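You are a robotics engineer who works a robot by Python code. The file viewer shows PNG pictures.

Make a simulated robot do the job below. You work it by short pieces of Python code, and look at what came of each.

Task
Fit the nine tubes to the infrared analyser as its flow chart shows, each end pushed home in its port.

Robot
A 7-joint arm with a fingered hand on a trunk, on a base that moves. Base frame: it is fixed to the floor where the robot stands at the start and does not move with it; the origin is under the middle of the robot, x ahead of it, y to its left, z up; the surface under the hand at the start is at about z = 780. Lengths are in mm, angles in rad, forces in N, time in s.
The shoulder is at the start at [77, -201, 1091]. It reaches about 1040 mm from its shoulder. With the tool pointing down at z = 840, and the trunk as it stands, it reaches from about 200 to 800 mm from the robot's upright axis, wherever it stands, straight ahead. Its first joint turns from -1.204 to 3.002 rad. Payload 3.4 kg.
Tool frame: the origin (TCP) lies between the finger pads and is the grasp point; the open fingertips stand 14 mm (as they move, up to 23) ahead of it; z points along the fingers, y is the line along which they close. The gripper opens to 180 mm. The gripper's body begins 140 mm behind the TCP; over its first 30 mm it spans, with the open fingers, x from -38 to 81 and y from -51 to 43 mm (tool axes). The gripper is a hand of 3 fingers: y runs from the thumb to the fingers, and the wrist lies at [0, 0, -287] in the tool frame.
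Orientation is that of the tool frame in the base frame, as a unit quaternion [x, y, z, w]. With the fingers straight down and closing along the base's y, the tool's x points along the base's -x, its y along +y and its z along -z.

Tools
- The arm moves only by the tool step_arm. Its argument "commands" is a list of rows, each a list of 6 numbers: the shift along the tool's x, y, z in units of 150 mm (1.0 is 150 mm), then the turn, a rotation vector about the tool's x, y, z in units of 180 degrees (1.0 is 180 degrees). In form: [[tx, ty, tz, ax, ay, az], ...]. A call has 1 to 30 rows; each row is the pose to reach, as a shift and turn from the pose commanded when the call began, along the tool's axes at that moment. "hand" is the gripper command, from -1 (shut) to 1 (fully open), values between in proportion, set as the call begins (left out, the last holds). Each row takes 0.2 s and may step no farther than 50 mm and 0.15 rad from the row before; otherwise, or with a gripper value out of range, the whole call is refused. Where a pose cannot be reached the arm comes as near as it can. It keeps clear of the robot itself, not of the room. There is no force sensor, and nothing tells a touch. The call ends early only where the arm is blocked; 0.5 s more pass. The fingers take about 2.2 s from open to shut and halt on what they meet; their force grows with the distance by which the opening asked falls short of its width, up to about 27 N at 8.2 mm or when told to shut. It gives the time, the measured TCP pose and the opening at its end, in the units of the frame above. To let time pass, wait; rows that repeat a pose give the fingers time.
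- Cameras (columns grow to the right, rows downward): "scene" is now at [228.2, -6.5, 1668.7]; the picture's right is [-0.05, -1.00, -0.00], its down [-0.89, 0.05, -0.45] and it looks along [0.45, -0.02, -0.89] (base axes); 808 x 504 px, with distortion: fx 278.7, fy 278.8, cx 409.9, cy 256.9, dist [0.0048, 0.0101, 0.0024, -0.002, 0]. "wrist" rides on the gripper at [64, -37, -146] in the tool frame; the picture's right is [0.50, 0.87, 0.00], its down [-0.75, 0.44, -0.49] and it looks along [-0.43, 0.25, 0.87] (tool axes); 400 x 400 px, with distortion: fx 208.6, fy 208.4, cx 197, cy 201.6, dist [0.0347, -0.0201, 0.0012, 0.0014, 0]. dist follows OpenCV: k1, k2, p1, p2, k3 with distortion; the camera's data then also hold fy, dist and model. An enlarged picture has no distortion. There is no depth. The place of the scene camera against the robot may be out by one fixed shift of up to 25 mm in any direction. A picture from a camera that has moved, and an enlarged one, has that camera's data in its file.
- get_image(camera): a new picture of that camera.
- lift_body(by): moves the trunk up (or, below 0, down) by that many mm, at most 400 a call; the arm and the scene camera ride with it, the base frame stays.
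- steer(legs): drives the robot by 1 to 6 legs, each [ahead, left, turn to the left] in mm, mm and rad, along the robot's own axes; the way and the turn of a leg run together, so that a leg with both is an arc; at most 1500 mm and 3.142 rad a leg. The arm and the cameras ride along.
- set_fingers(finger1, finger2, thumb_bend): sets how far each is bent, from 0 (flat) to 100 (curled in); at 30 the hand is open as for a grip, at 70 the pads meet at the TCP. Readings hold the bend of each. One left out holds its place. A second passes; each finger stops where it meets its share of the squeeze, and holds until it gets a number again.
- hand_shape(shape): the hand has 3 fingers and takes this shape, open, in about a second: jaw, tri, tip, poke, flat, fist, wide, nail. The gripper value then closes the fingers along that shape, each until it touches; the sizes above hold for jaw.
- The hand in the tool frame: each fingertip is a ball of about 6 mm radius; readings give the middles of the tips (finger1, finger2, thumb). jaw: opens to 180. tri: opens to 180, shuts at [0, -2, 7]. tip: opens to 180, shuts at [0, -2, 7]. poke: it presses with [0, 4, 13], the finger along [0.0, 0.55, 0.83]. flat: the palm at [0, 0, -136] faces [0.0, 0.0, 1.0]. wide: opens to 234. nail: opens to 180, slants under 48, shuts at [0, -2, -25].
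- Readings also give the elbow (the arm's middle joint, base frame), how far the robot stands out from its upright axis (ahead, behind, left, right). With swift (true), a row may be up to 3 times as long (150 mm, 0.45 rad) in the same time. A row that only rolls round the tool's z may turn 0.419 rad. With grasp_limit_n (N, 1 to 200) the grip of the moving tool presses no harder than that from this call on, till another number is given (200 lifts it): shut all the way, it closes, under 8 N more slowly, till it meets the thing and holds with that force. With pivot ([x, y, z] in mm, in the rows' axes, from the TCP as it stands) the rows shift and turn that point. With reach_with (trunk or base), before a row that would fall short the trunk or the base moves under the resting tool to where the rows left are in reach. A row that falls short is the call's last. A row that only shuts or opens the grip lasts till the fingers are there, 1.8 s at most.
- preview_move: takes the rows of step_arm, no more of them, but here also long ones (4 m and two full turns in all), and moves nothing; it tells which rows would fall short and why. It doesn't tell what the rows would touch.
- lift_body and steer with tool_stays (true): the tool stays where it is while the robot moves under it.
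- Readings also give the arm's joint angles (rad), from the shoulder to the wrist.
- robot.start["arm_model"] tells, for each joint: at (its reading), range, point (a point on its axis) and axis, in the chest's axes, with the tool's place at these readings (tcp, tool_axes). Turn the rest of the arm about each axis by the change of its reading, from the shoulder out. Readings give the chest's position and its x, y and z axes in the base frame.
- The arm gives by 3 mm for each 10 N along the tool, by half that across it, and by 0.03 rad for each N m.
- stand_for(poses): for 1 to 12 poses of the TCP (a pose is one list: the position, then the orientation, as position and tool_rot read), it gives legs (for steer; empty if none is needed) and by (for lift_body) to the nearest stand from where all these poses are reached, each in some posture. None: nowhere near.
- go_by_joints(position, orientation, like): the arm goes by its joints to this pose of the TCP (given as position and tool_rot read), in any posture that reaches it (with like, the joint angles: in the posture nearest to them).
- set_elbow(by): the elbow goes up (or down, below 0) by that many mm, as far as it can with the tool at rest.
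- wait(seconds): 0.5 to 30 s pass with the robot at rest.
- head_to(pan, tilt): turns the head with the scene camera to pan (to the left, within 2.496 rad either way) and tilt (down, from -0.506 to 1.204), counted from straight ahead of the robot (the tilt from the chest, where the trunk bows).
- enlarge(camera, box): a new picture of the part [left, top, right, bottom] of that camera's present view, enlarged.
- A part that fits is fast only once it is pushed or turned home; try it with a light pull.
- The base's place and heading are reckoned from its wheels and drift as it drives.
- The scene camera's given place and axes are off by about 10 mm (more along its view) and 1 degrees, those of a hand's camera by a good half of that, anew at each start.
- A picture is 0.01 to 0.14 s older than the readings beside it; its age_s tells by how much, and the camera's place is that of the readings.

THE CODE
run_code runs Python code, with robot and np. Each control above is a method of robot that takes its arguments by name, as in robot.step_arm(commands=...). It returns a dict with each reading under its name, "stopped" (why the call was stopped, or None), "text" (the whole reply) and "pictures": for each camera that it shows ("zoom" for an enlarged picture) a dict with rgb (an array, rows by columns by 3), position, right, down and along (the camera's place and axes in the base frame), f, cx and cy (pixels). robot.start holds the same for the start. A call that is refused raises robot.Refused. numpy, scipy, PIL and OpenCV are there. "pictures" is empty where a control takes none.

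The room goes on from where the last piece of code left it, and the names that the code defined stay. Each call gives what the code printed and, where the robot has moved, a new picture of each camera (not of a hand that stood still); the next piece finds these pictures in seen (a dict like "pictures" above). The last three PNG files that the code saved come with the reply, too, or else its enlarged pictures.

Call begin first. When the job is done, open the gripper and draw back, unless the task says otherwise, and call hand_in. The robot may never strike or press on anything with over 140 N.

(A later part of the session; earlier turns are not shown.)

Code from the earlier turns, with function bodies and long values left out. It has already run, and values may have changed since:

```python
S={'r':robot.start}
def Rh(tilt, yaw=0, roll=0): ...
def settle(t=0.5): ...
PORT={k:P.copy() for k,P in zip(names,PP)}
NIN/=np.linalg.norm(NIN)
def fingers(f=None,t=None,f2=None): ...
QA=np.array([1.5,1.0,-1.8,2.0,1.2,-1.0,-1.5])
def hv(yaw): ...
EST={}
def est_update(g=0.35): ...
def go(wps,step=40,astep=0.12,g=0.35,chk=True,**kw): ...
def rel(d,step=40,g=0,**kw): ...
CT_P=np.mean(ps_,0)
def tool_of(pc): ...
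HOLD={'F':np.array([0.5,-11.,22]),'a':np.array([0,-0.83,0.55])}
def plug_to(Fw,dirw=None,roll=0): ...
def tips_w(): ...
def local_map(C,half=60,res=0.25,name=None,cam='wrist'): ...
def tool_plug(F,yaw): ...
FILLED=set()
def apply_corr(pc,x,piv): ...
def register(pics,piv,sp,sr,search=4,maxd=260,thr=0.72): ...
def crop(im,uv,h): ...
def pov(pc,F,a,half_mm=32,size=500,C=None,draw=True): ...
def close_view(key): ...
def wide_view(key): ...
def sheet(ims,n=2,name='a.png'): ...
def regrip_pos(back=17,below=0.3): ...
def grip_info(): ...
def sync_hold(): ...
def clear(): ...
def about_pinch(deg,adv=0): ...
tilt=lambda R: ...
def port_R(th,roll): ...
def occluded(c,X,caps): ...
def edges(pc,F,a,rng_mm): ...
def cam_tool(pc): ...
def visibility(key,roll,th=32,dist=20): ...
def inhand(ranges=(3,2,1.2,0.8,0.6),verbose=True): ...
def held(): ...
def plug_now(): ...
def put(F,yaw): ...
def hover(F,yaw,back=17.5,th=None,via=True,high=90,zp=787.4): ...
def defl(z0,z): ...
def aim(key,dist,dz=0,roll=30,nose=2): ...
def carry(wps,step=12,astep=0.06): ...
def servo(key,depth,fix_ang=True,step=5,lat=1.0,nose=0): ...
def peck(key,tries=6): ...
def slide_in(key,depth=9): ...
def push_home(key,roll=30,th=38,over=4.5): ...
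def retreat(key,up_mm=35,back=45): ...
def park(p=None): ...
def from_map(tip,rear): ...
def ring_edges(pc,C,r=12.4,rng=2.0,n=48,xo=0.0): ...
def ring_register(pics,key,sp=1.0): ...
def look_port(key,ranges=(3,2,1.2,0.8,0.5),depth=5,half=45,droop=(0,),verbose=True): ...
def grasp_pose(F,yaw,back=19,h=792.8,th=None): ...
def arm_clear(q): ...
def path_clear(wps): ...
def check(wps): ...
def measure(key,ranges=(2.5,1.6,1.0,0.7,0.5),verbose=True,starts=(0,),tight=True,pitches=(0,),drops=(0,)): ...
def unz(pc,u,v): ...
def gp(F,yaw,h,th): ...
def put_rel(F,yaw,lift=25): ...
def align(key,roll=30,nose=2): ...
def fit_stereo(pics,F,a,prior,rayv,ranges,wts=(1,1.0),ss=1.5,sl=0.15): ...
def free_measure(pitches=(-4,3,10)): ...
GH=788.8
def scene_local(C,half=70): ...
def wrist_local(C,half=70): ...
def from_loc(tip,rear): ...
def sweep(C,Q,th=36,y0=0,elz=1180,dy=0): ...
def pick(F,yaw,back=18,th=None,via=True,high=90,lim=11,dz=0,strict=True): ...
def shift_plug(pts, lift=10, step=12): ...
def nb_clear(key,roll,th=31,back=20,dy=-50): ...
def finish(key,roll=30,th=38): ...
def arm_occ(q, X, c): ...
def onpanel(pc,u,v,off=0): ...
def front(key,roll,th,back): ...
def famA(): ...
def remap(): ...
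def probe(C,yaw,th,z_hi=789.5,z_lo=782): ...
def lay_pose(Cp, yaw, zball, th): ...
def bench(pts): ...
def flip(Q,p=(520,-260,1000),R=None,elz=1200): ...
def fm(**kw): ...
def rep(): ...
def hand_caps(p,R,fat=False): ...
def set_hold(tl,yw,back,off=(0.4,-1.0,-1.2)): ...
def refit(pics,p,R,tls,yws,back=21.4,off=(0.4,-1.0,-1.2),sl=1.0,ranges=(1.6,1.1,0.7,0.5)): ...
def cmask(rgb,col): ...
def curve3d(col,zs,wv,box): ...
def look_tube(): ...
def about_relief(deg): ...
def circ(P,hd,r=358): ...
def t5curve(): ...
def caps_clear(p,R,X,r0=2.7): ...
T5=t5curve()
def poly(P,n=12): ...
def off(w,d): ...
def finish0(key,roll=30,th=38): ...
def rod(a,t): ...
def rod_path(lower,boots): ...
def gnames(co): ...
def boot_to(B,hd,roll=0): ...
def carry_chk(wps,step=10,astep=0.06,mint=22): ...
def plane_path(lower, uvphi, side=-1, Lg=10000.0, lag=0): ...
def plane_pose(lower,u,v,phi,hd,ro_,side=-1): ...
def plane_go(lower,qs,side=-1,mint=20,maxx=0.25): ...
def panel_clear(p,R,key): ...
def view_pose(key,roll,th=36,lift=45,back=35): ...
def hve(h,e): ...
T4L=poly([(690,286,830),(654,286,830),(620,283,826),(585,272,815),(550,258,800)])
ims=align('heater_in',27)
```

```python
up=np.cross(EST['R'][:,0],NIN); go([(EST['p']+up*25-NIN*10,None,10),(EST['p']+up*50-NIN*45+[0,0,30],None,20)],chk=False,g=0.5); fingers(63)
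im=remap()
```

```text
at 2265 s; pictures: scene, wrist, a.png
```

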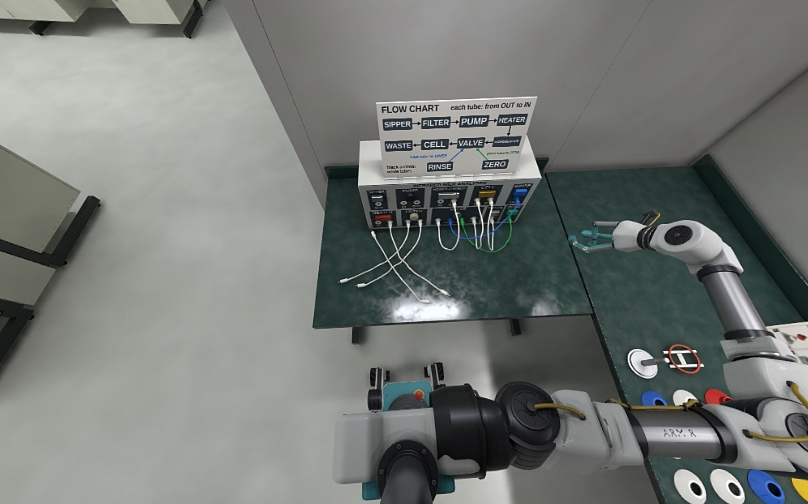

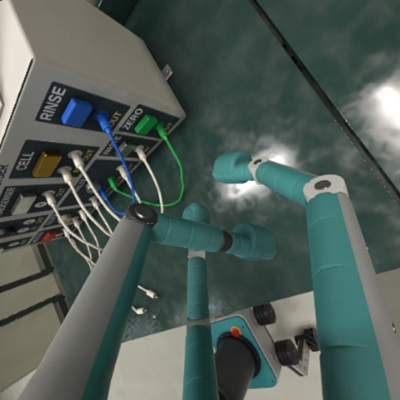

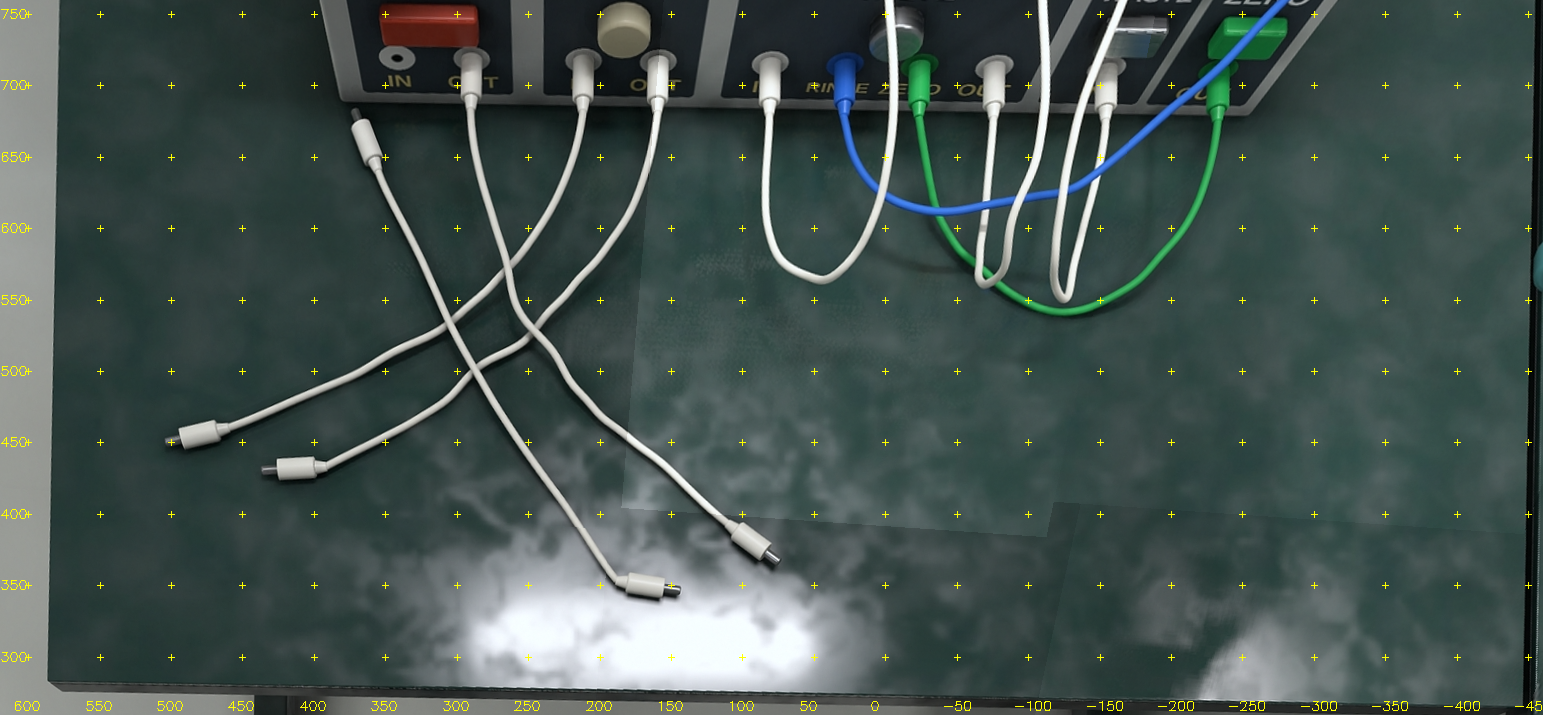

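```python
F,yw=from_map((355,111),(373,157)); print(F,yw)
pg,Rg=grasp_pose(F,yw,19,GH,38); print(caps_clear(pg,Rg,T4L),caps_clear(pg+[0,0,24],Rg,T4L),panel_clear(pg,Rg,'heater_in'))
go([(np.array([480,-50,1030.]),Rh(35,30)),(np.array([540,300,1000.]),Rh(36,25))],g=0.5); print(S['r']['joint angles'],S['r']['elbow'])
print(check([(pg+[0,0,60],Rg),(pg,Rg)]),path_clear([(pg+[0,0,60],Rg),(pg,Rg)]))
```

```text
[673.18 367.93 787.4 ] 21.370622269343173
-4.1 6.8 [65.6, 36.2, 31.7, 17.6, 106.3, 68.2, 57.6, 37.0, 36.5, 36.5, 65.0, 78.2]
[1.4, 0.548, -1.281, 1.899, -2.157, 1.391, 0.864] [318.8, -116.3, 1187.5]
every row is in reach (array([25, 97]), array([ 1.17,  0.27, -1.4 ,  1.29, -2.43,  0.98,  0.77]))
at 2269 s; pictures: scene, wrist
```

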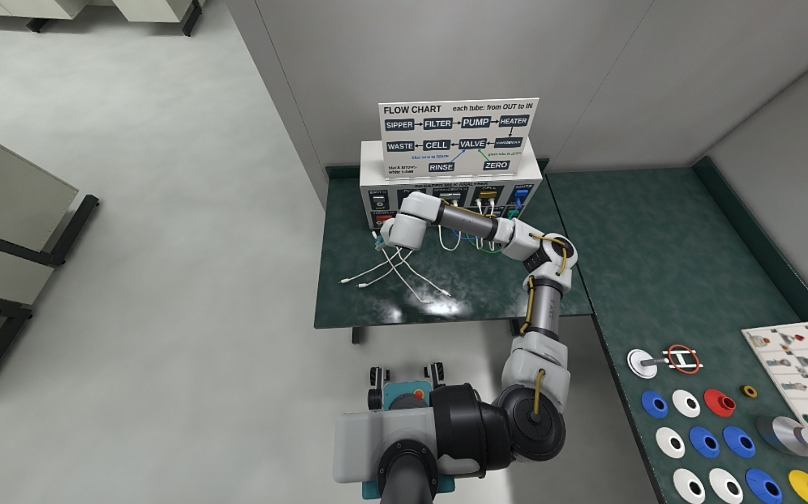

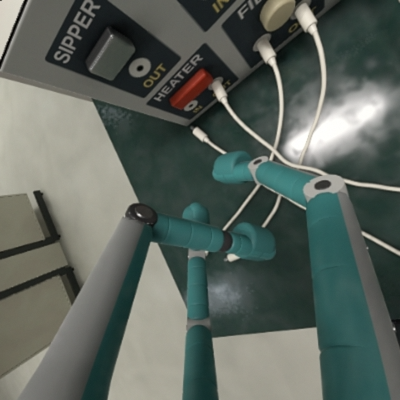

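```python
ims=pick(F,yw,back=19.5,th=35,lim=12,high=60,dz=-0.4); sheet(ims,3)
```

```text
plug [672.24 365.79 787.99] yaw 19.8 pitch 3.5 [(59, 60)] moved [-0.95 -2.15  0.59]
at table: shift [-0.2  -0.22  0.15] [(64, 64)] z meas/cmd 798.6/798.4 finger defl [ 4.1  -0.97] [-1.31 -3.9 ]
at table: shift [-0.2  -0.22  0.15] [(64, 64)] z meas/cmd 798.4/798.9 finger defl [ 4.42 -4.03] [-0.73 -0.41]
at table: shift [-0.2  -0.22  0.15] [(64, 64)] z meas/cmd 799.1/799.4 finger defl [-1.27  0.02] [-0.09 -0.1 ]
inhand F [ 1.16 -8.69 18.89] a [ 0.02 -0.86  0.51] tilt 30.6 back 17.9 off [-0.43 -0.82 -1.38] [(56, 56)] [[10.6, 6.1, 8.4], [-9.7, 5.7, 8.4]]
at 2288 s; pictures: scene, wrist, a.png
```

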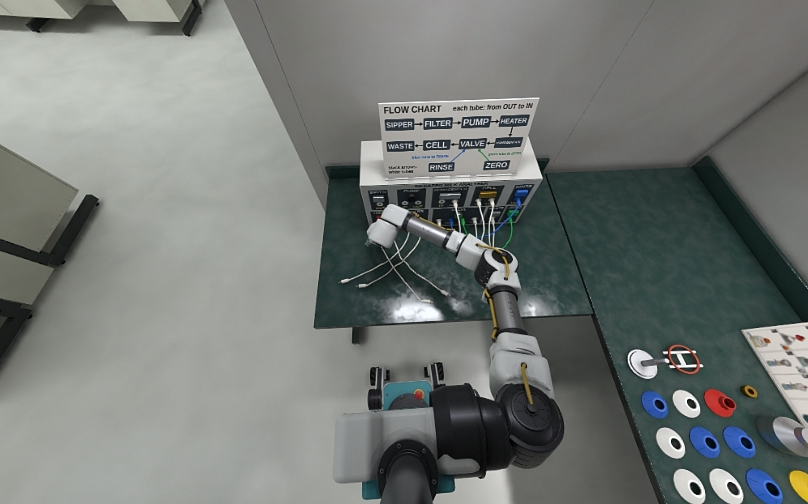

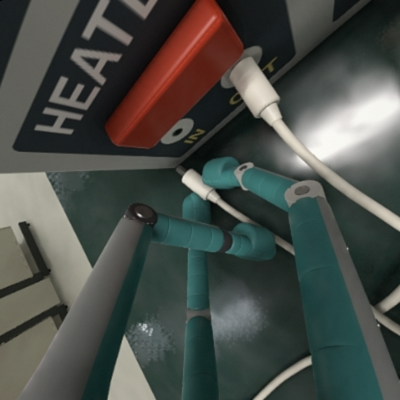

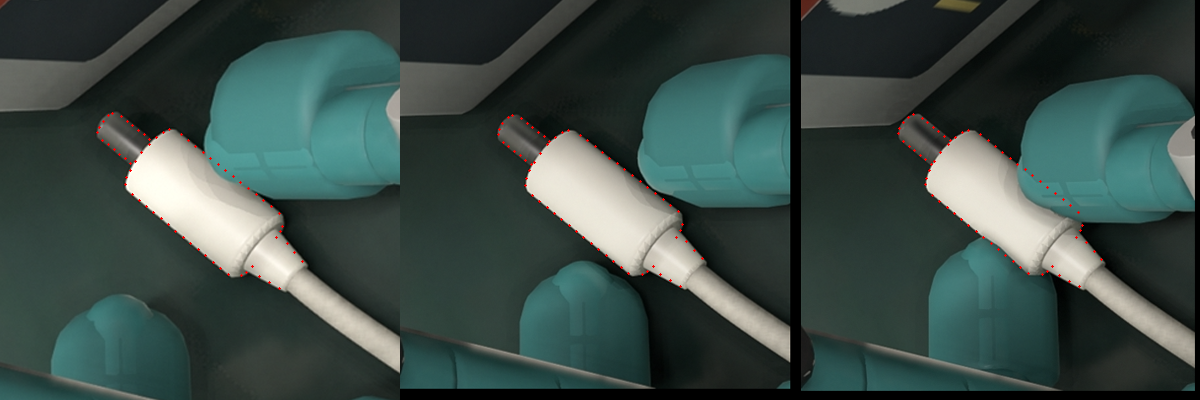

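```python
def peck(key,tries=6,nose=None):
    ims=[]
    for k in range(tries):
        for j in range(6):
            e=S['m']['e']; lat=np.hypot(e[1],e[2])
            if j>0 and lat<0.55 and e[0]>-2.6: break
            servo(key,-3 if (lat>0.9 or e[0]<-5) else -1.6,fix_ang=False,lat=0.9 if lat>1.2 else 0.65); measure(key)
            if not held() or S['m']['qq'][0][0]<25: sheet(ims[-3:]+[S['mim']]); raise RuntimeError('dropped or lost')
        ims.append(S['mim']); F0,a0=HOLD['F'].copy(),HOLD['a'].copy()
        servo(key,1.2,fix_ang=False,lat=0.4,step=1.1); e,ang=measure(key,starts=(0,2)); ims.append(S['mim'])
        if not held(): sheet(ims[-6:]); raise RuntimeError('dropped')
        if e[0]>0.1 and np.hypot(e[1],e[2])<1.8: print('ENTERED'); return ims
        if e[0]>-0.8 and np.hypot(e[1],e[2])<1.2:
            rel(NIN*1.5,step=1); settle(); e,ang=measure(key,starts=(0,1.5)); ims.append(S['mim'])
            if e[0]>0.3: print('ENTERED'); return ims
        print('blocked; retry'); rel(-NIN*4.5,step=2); settle(); HOLD['F'],HOLD['a']=F0,a0; measure(key,(3.5,2.5,1.6,1,0.7,0.5))
        if not held() or S['m']['qq'][0][0]<25: sheet(ims[-3:]+[S['mim']]); raise RuntimeError('dropped or lost')
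    sheet(ims[-6:]); raise RuntimeError('no entry')
carry([plug_to([664,362,830],hve(17,4),4),aim('heater_in',30,5,18),aim('heater_in',26,2,27)],step=8); inhand()
ims=align('heater_in',27); sheet(ims,1)
```

```text
inhand F [ 0.95 -8.84 18.36] a [-0.01 -0.88  0.48] tilt 28.8 back 17.7 off [-0.63 -0.77 -1.41] [(50, 52)] [[10.6, 6.1, 8.4], [-9.7, 5.7, 8.4]]
tip [-21.37   0.69  -1.31] ang [0.45 0.77] [(52, 52), (34, 40)] tilt 31/31 back 18.2 s 0.1 off [-0.27 -1.27 -2.16] | 1 ports  | 5 ports 
tip [-7.28  0.46  0.59] ang [-0.21  3.32] [(51, 52), (34, 40)] tilt 32/29 back 18.0 s 1.3 off [-0.41 -1.32 -2.39] | ring 72  | 4 ports
at 2297 s; pictures: scene, wrist, a.png
```

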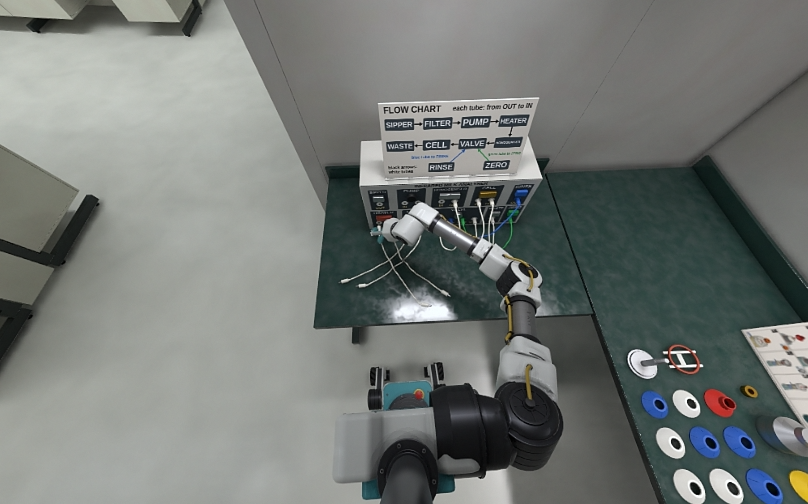

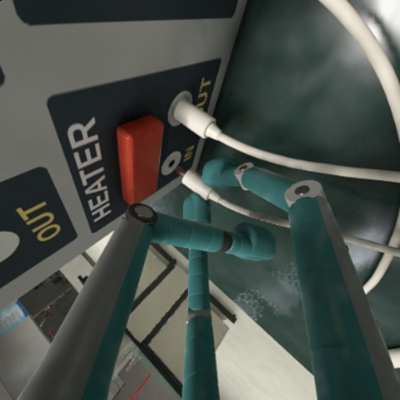

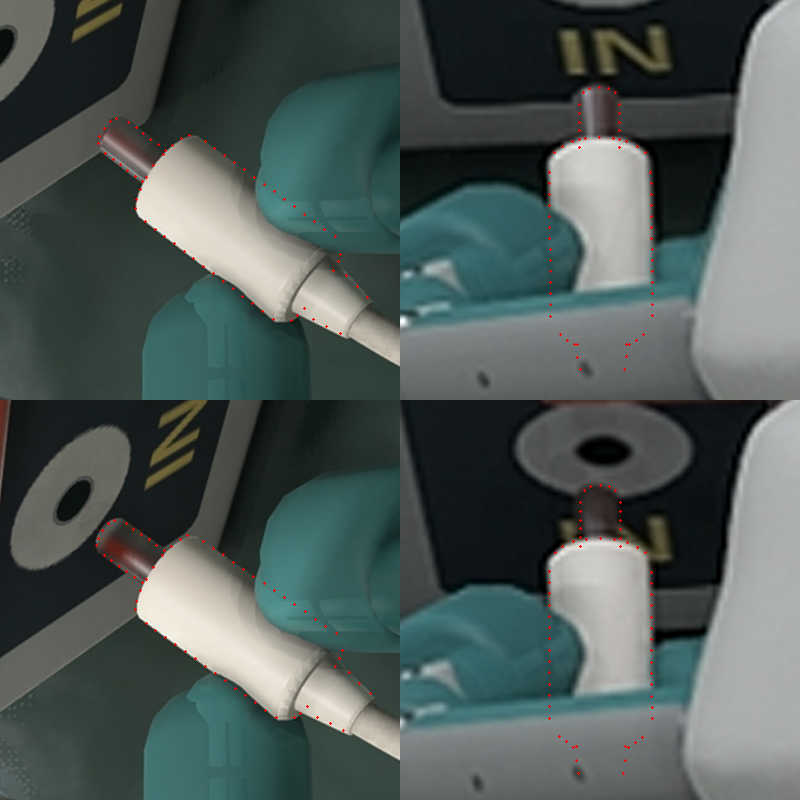

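```python
finish0('heater_in',27,37)
```

```text
tip [-3.92  0.79 -0.15] ang [0.81 2.32] [(50, 51), (31, 35)] tilt 32/30 back 18.0 s 0.8 off [-0.42 -1.4  -2.42] | ring 67  | 4 ports 
tip [-0.96  0.   -0.07] ang [1.22 3.22] [(49, 49), (38, 39)] tilt 32/30 back 18.9 s 0.7 off [-0.46 -1.31 -2.33] | ring 67  | 3 ports 
tip [ 1.2  -0.17  0.07] ang [1.26 3.77] [(44, 46), (29, 32)] tilt 32/29 back 19.0 s 0.3 off [-0.33 -1.47 -2.65] | ring 66  | 3 ports 
ENTERED
gap 3.10 F off [-0.25 -0.5 ] ang [1.78 4.07] [(38, 38), (22, 23)] | ring 49 [-0.84 -0.15  0.87] | 3 ports rms 0.03 
   back 18.4 off [-0.29 -1.46 -2.64] [[10.6, 6.1, 8.4], [-9.5, 7.5, 7.9]]
gap 3.36 F off [-0.19 -0.58] ang [2.88 3.6 ] [(46, 46), (28, 28)] | ring 49 [-0.72  0.38  1.55] | 3 ports rms 0.03 
gap 3.28 F off [-0.24 -0.51] ang [2.18 4.28] [(46, 46), (48, 48)] | ring 58 [0.58 1.4  0.15] | 4 ports rms 0.03 
regrip corr [-0.65  0.56 -0.31]
gap -0.07 F off [-0.3   0.02] ang [1.83 1.82] [(33, 33), (35, 37)] | ring 57 [-0.06  0.93 -0.88] | 4 ports rms 0.03 
   back 19.6 off [0.27 0.52 0.74] [[10.0, 3.7, 9.4], [-11.6, 5.1, 9.7]]
gap 0.08 F off [-0.04  0.06] ang [-0.4   0.48] [(29, 29), (27, 30)] | ring 58 [-0.31  0.19 -0.01] | 4 ports rms 0.03 
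   back 19.1 off [0.19 0.62 0.84] [[10.1, 5.7, 8.7], [-11.6, 7.5, 9.8]]
   arm give [-1.83 -1.5   1.1 ]
gap 0.05 F off [-0.03  0.04] ang [-0.12  0.05] [(38, 38), (39, 39)] | ring 58 [-0.67 -0.18 -0.53] | 4 ports rms 0.03 
LATCHED
at 2325 s; pictures: scene, wrist, a.png
```

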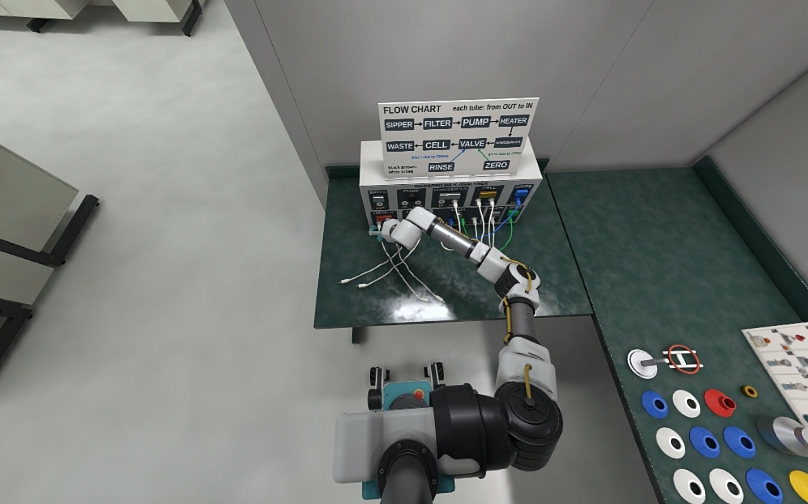

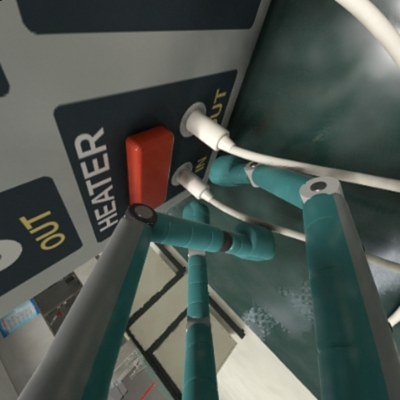

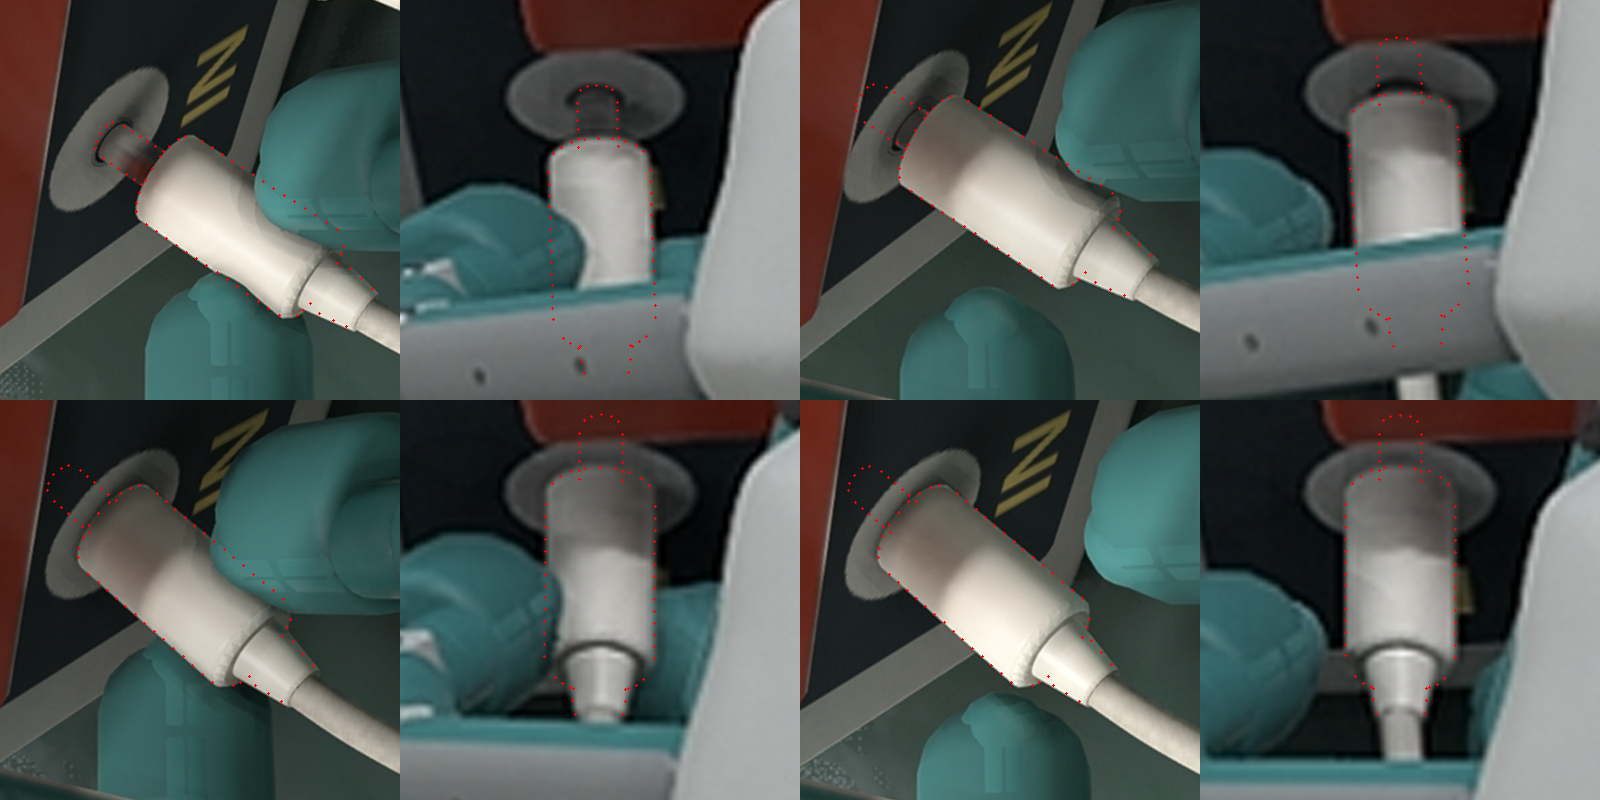

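```python
FILLED.add('heater_in'); p0=EST['p'].copy(); R0=EST['R']
go([(p0+[-4,3,14],R0,5),(p0+[-12,3,30],R0,8),(p0+[-45,0,70],R0,15)],g=0.5,chk=False); im=remap()
```

```text
at 2336 s; pictures: scene, wrist, a.png
```

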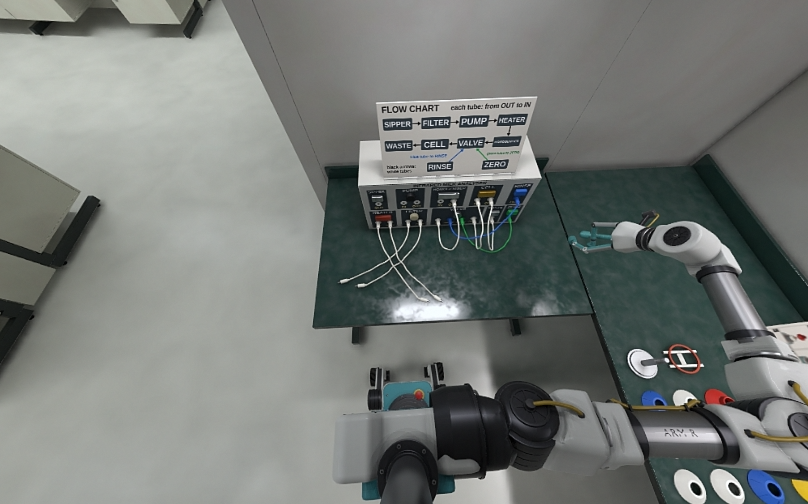

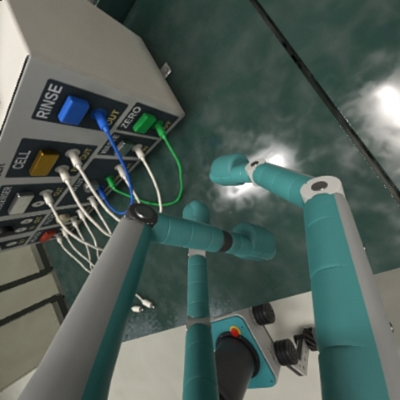

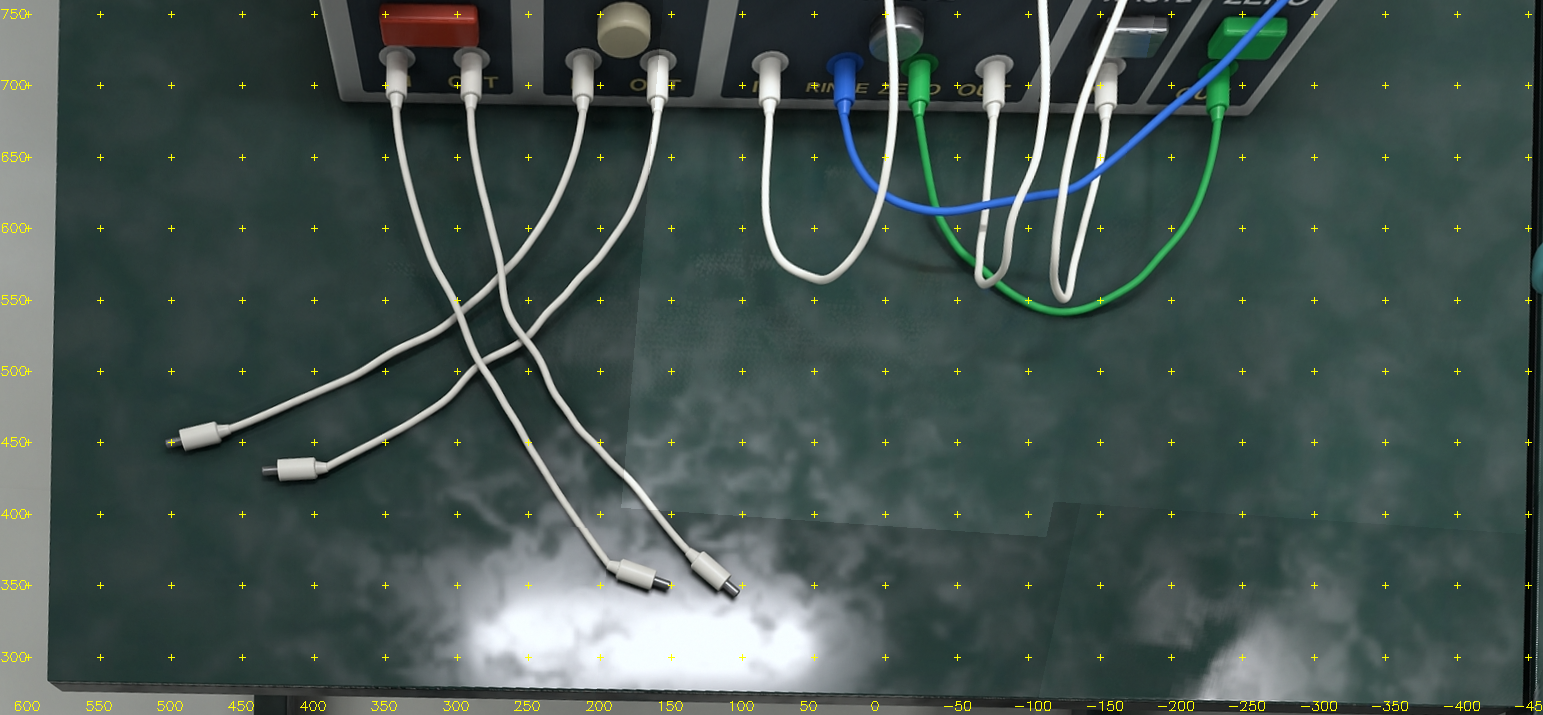

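```python
fingers(66.3)
p,R=lay_pose((397,156),47,GH+0.3,24)
go([(np.array([440,-20,1020.]),Rh(30,45)),(p+[0,0,80],R),(p+[0,0,12],R,20)],g=0.5); settle(); est_update(0.3)
sheet(look_tube(),2); print(S['r']['position'],EST['p'],S['r']['elbow'])
```

```text
[400.0, 158.6, 811.9] [399.98 158.65 811.46] [177.9, -248.0, 1125.2]
at 2343 s; pictures: scene, wrist, a.png
```

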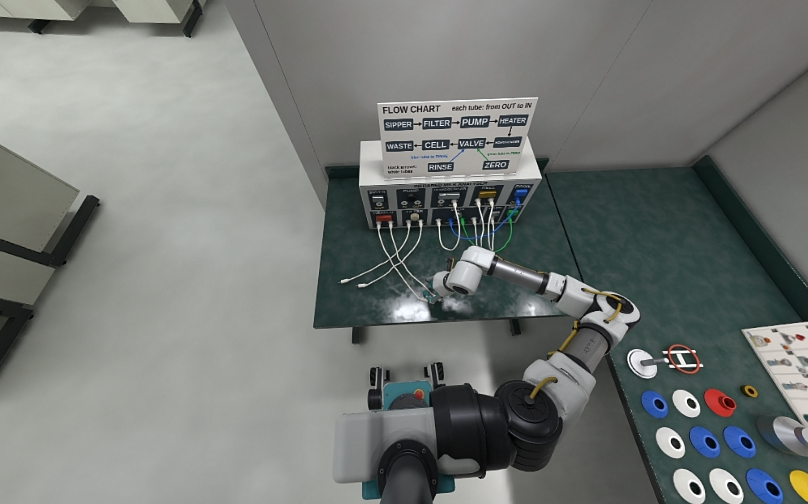

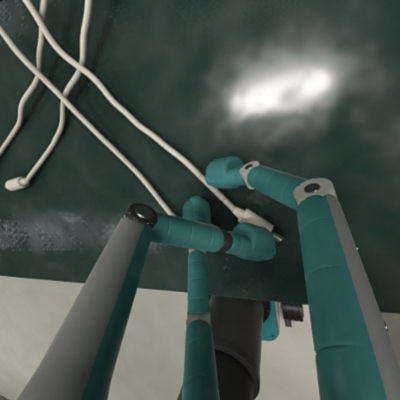

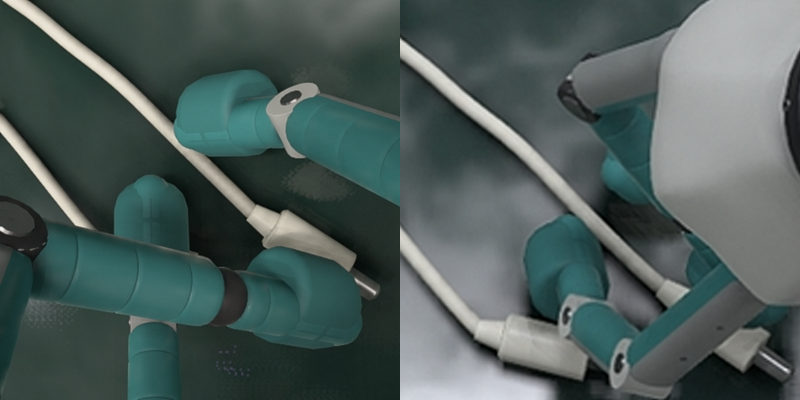

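```python
go([(p,R,4)],g=0,chk=False); settle(); i1=look_tube()[0]
w1=lay_pose((428,128),55,GH+0.3,24); w2=lay_pose((462,102),64,GH+0.3,24)
go([w1+(7,),w2+(7,)],g=0,astep=0.05); settle(); i2=look_tube()[0]
fingers(64); rel([0,0,30],step=8,g=0.4); rel([-25,10,40],step=15); settle(); i3=look_tube()[0]; sheet([i1,i2,i3],3,'b.png')
go([(np.array([440,60,1020.]),Rh(30,55))],g=0.4); im=remap()
```

```text
at 2360 s; pictures: scene, wrist, b.png, a.png
```

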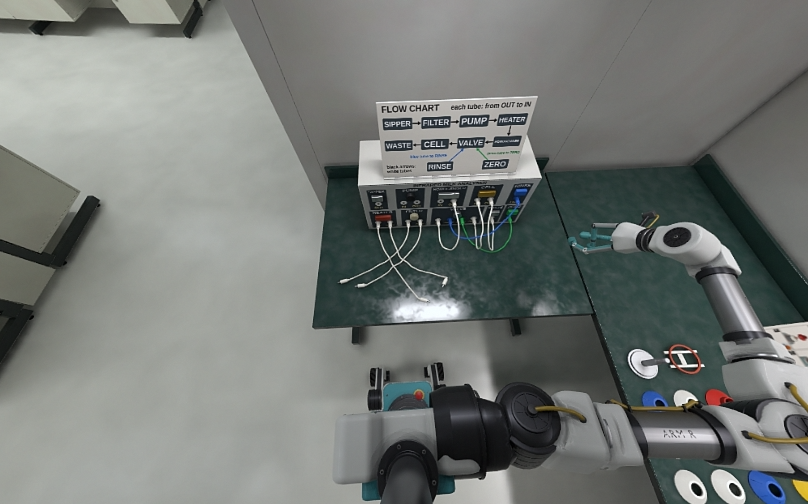

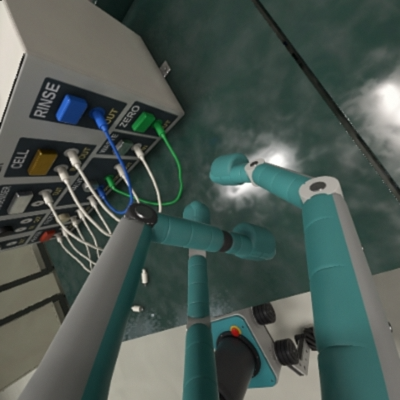

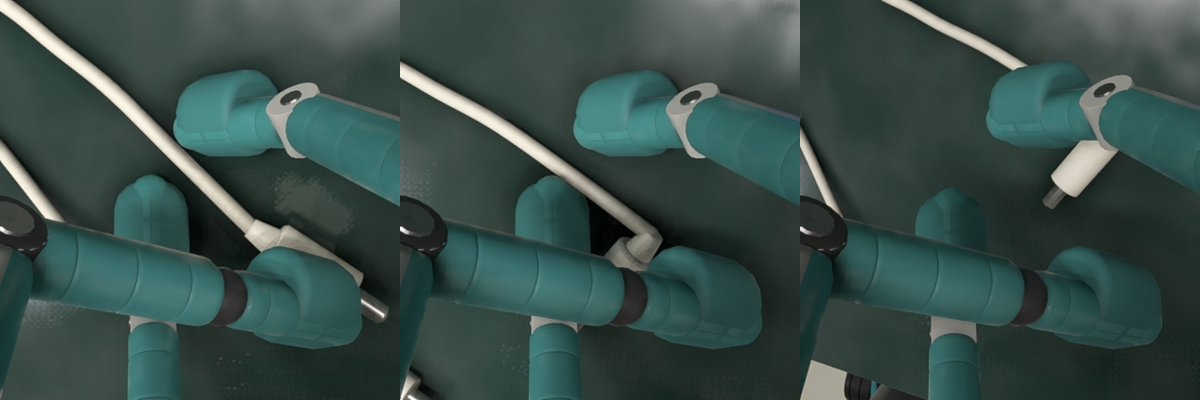

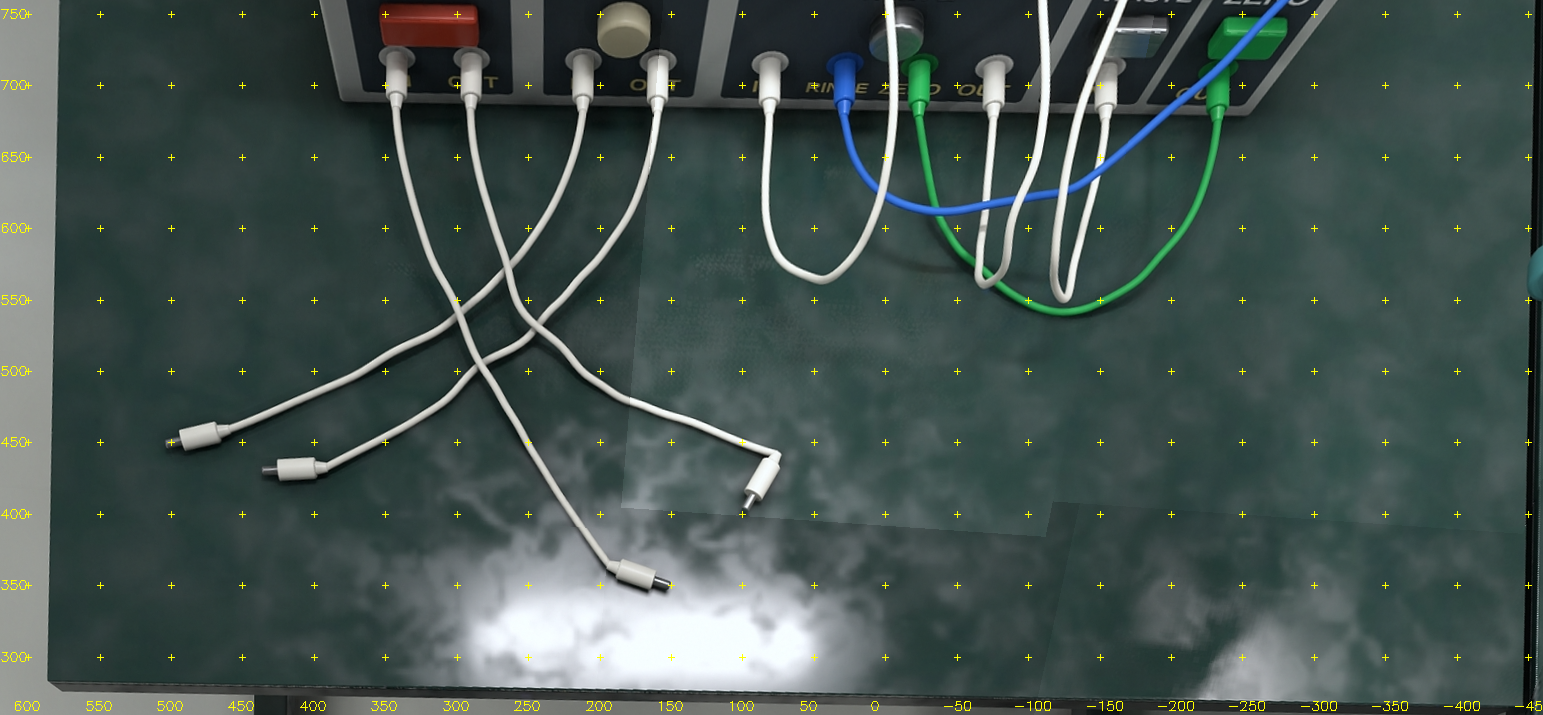

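```python
F,yw=from_map((746,509),(771,461)); yw-=360; print(F,yw)
flip(QA)
go([(np.array([440,-100,1020.]),Rh(20,-110)),(np.array([410,60,1000.]),Rh(18,-185))],g=0.5); go([(np.array([415,90,930.]),Rh(18,yw))],g=0.5); print(S['r']['joint angles'],S['r']['elbow'])
for th_ in (12,16,20,24): 
    pg,Rg=grasp_pose(F,yw,14,GH,th_); print(th_,caps_clear(pg,Rg,T5),caps_clear(pg+[0,0,24],Rg,T5),caps_clear(pg+[0,0,60],Rg,T5))
```

```text
[413.85  92.51 787.4 ] -207.5120026238515
True [ 0.64  1.44 -0.59  2.07  1.06 -1.33 -2.19]
t: 2367.2
position: [519.6, -260.2, 999.8]
tool_rot: [-0.554, 0.791, -0.212, 0.15]
grip_width: 50.5
shape: fingers
bend: [64.0, 64.0, 100.0]
fingertips: [[16.2, 10.0, 8.1], [-17.3, 10.5, 8.7], [0.0, 5
[0.599, 1.452, -0.545, 2.087, 1.065, -1.323, -2.183] [34.9, -318.2, 1204.0]
[1.77, 0.866, -1.845, 1.981, 1.929, -1.403, 1.524] [248.0, -211.8, 1286.6]
12 40.5 49.6 41.8
16 29.5 43.0 40.4
20 18.5 32.4 39.4
24 7.5 21.8 38.7
at 2375 s; pictures: scene, wrist
```

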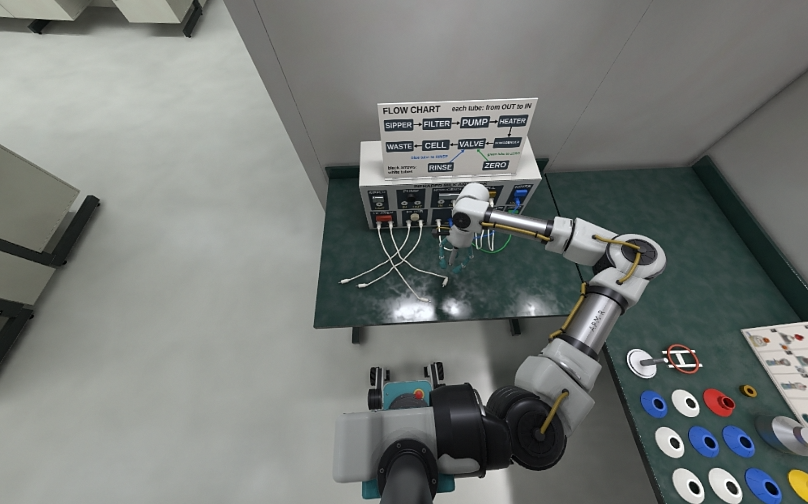

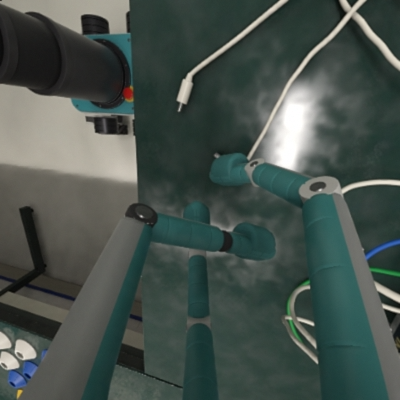

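```python
ims=pick(F,yw,back=15,th=19,lim=12,high=60,strict=False); sheet(ims,3)
```

```text
plug [413.81  91.78 787.28] yaw 148.3 pitch 2.5 [(63, 63)] moved [-0.04 -0.73 -0.12]
at table: shift [-0.02 -0.4   0.14] [(66, 67)] z meas/cmd 797.9/797.9 finger defl [0.1  0.15] [-0.76  0.31]
inhand F [-0.52 -7.81 14.36] a [-0.05 -0.96  0.27] tilt 15.5 back 14.5 off [-0.5  -0.28 -1.11] [(56, 57)] [[10.6, 4.6, 9.4], [-11.1, 7.2, 9.3]]
at 2384 s; pictures: scene, wrist, a.png
```

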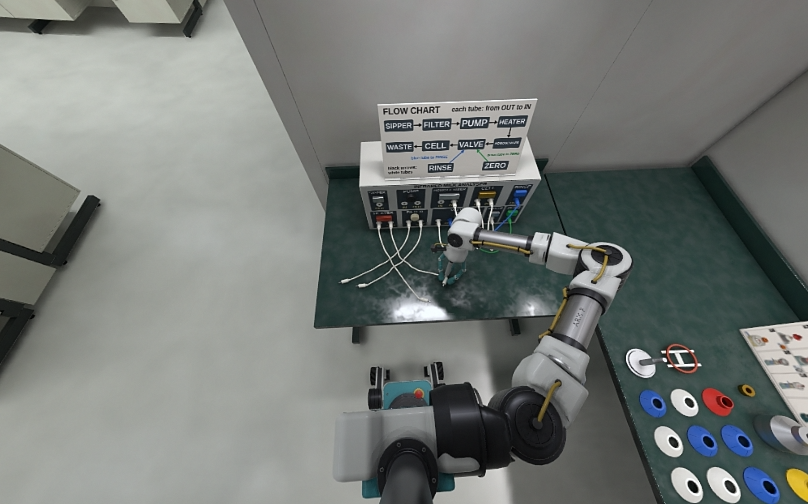

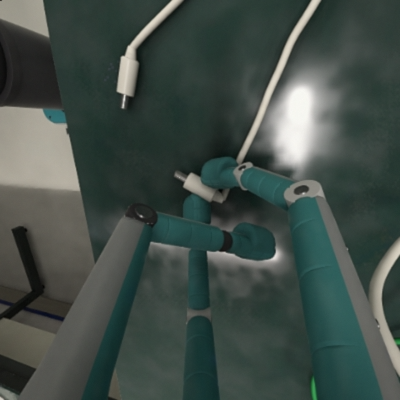

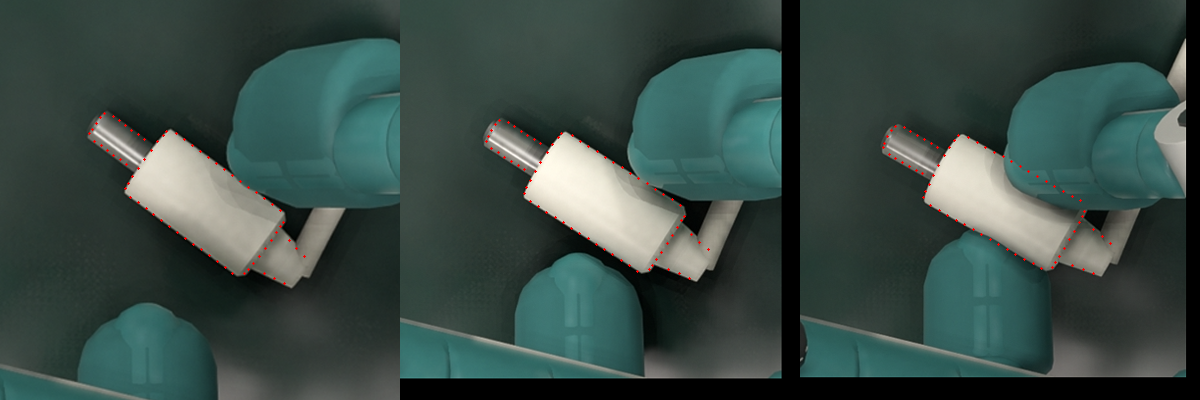

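```python
def boot3(B,hd,el=0,roll=0):
    d_=hve(hd,el); return plug_to(np.array(B,float)+d_*36,d_,roll)
print(plug_now())
ok=carry_chk([boot3((438,88,850),-205),boot3((436,112,900),-165,-12),boot3((436,112,900),-110,-12)],astep=0.08,mint=0)
if ok: ok=carry_chk([boot3((436,112,900),-62,-10),boot3((430,104,840),-58,-3)],astep=0.08,mint=0)
```

```text
(array([411.69,  92.47, 802.83]), array([-0.88,  0.48,  0.06]))
inhand F [-0.45 -7.91 14.15] a [-0.05 -0.97  0.25] tilt 14.8 back 14.6 off [-0.55 -0.26 -1.09] [(55, 58)] [[10.6, 4.6, 9.4], [-11.1, 7.2, 9.3]]
inhand F [-0.57 -7.66 14.38] a [-0.07 -0.96  0.27] tilt 15.6 back 14.4 off [-0.62 -0.28 -1.17] [(53, 55)] [[10.6, 4.6, 9.4], [-11.1, 7.2, 9.3]]
inhand F [-0.86 -7.39 14.63] a [-0.09 -0.95  0.29] tilt 16.9 back 14.3 off [-0.06 -0.46 -1.53] [(52, 55)] [[10.6, 4.6, 9.4], [-9.9, 6.9, 8.5]]
inhand F [-0.75 -7.28 14.73] a [-0.09 -0.95  0.3 ] tilt 17.5 back 14.2 off [-0.13 -0.47 -1.51] [(50, 54)] [[10.6, 4.6, 9.4], [-9.9, 6.9, 8.5]]
inhand F [-0.69 -7.26 14.76] a [-0.09 -0.95  0.3 ] tilt 17.5 back 14.2 off [-0.19 -0.47 -1.54] [(52, 55)] [[10.6, 4.6, 9.4], [-9.9, 6.9, 8.5]]
at 2399 s; pictures: scene, wrist, a.png
```

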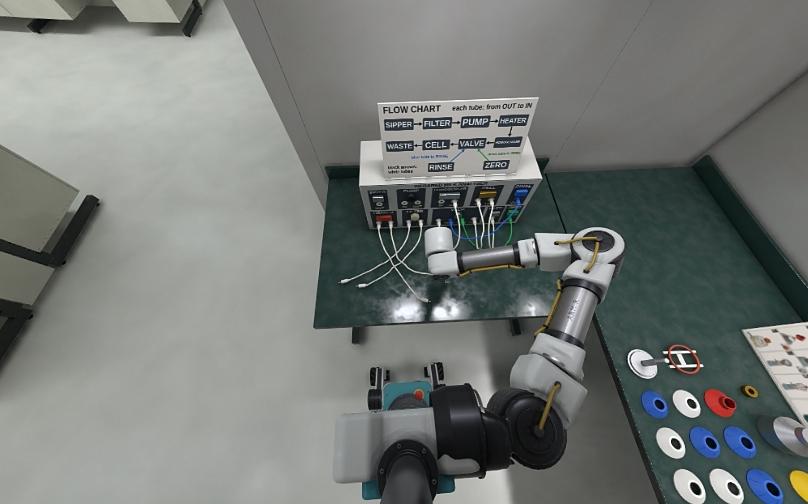

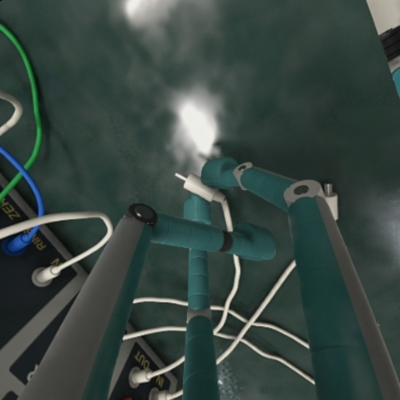

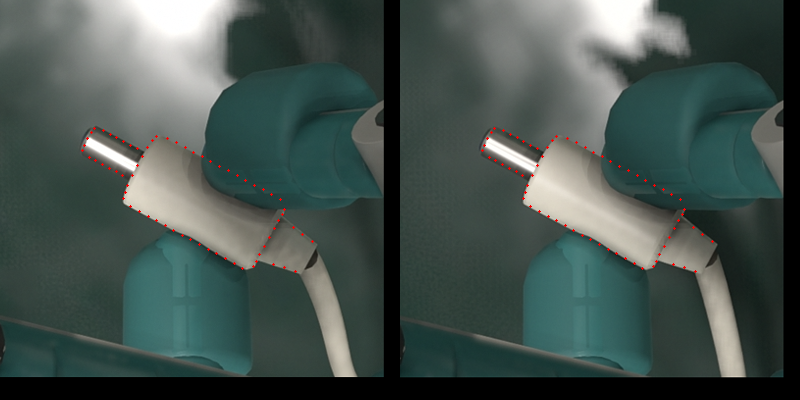

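```python
Fq=np.array([428,100,0])+hv(-58)*36
Fw,aw=plug_now(); print(Fw,aw)
carry([boot3((428,100,803),-58,0)],step=10)
S['dz']=0; shift_plug([(Fq[0],Fq[1],-58)],lift=8)
go([(EST['p']+[-15,25,25],None)],g=0.4); settle(); sheet([wrist_local([440,85],60),scene_local([440,85,787],60)],2)
```

```text
[448.66  73.93 837.62] [ 0.53 -0.85 -0.06]
held True
at 2406 s; pictures: scene, wrist, a.png
```

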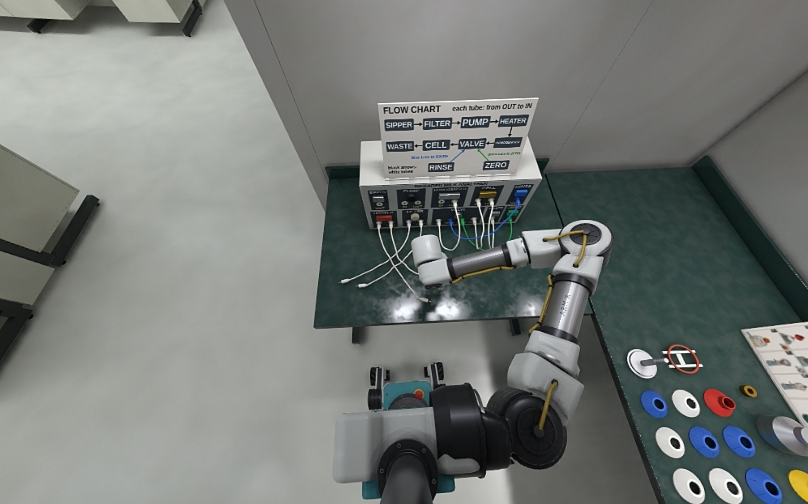

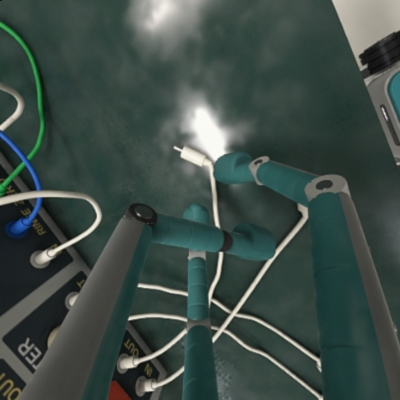

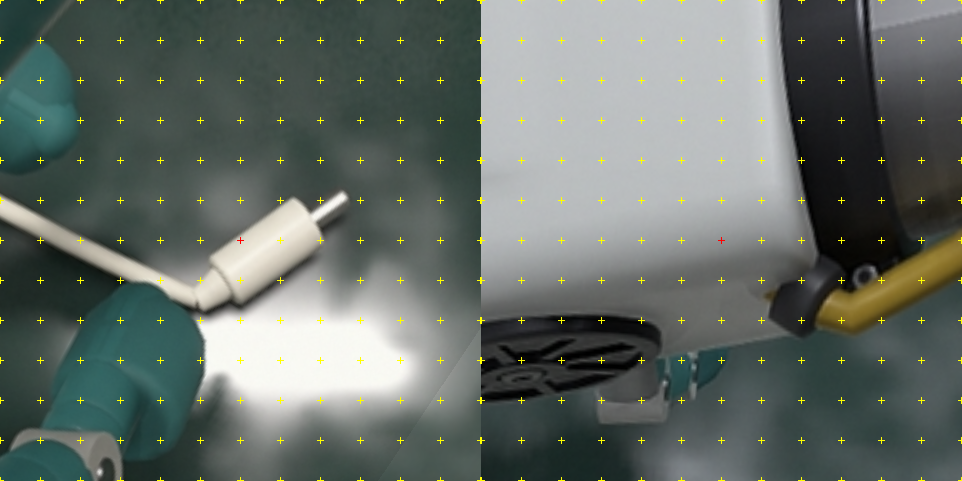

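```python
F,yw=from_loc((342,193),(224,283)); print(F,yw)
ims=pick(F,yw,back=19,th=37,lim=12,high=50,dz=-0.2); sheet(ims,3)
for ro_ in (10,15,18,22,-42):
    wps=[boot3((440,115,870),-50),boot3((490,125,930),-38,0,ro_*0.3),boot3((555,105,962),-18,0,ro_*0.7),aim('homog_in',45,6,ro_),aim('homog_in',-9,0,ro_)]
    print(ro_,check(wps)[:60],path_clear(wps),visibility('homog_in',ro_),[float(caps_clear(p,R,T5)) for p,R in wps])
```

```text
[445.05  68.29 787.4 ] -52.66680426181418
plug [443.92  67.7  786.18] yaw -55.2 pitch 1.2 [(51, 55)] moved [-1.13 -0.59 -1.22]
at table: shift [ 0.69  0.1  -0.07] [(52, 58)] z meas/cmd 799.3/798.7 finger defl [0.05 0.08] [-1.26 -1.42]
inhand F [ 0.33 -6.73 20.67] a [ 0.02 -0.8   0.6 ] tilt 37.1 back 17.4 off [-0.21 -1.01 -1.33] [(49, 52)] [[10.2, 6.4, 8.8], [-10.7, 5.8, 8.9]]
10 every row is in reach (array([ 55, 132]), array([ 1.91,  0.83, -2.25,  1.97,  0.8 , -0.74, -1.52])) 18/19 [64.3, 45.6, 24.9, 9.9, 3.7]
15 every row is in reach (array([ 52, 132]), array([ 1.9 ,  0.87, -2.25,  1.96,  0.79, -0.65, -1.49])) 31/31 [64.3, 45.5, 24.1, 7.0, 1.7]
18 every row is in reach (array([ 50, 132]), array([ 1.9 ,  0.89, -2.26,  1.96,  0.78, -0.6 , -1.47])) 32/32 [64.3, 45.4, 23.7, 5.3, -0.0]
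22 every row is in reach (array([ 48, 132]), array([ 1.9 ,  0.92, -2.27,  1.95,  0.77, -0.52, -1.45])) 31/31 [64.3, 45.3, 23.2, 3.4, -2.0]
-42 every row is in reach (array([ 57, 132]), array([ 1.91,  0.28, -2.38,  1.82,  0.92, -1.44, -1.69])) 31/31 [64.3, 47.4, 32.8, 25.6, 22.7]
at 2416 s; pictures: scene, wrist, a.png
```

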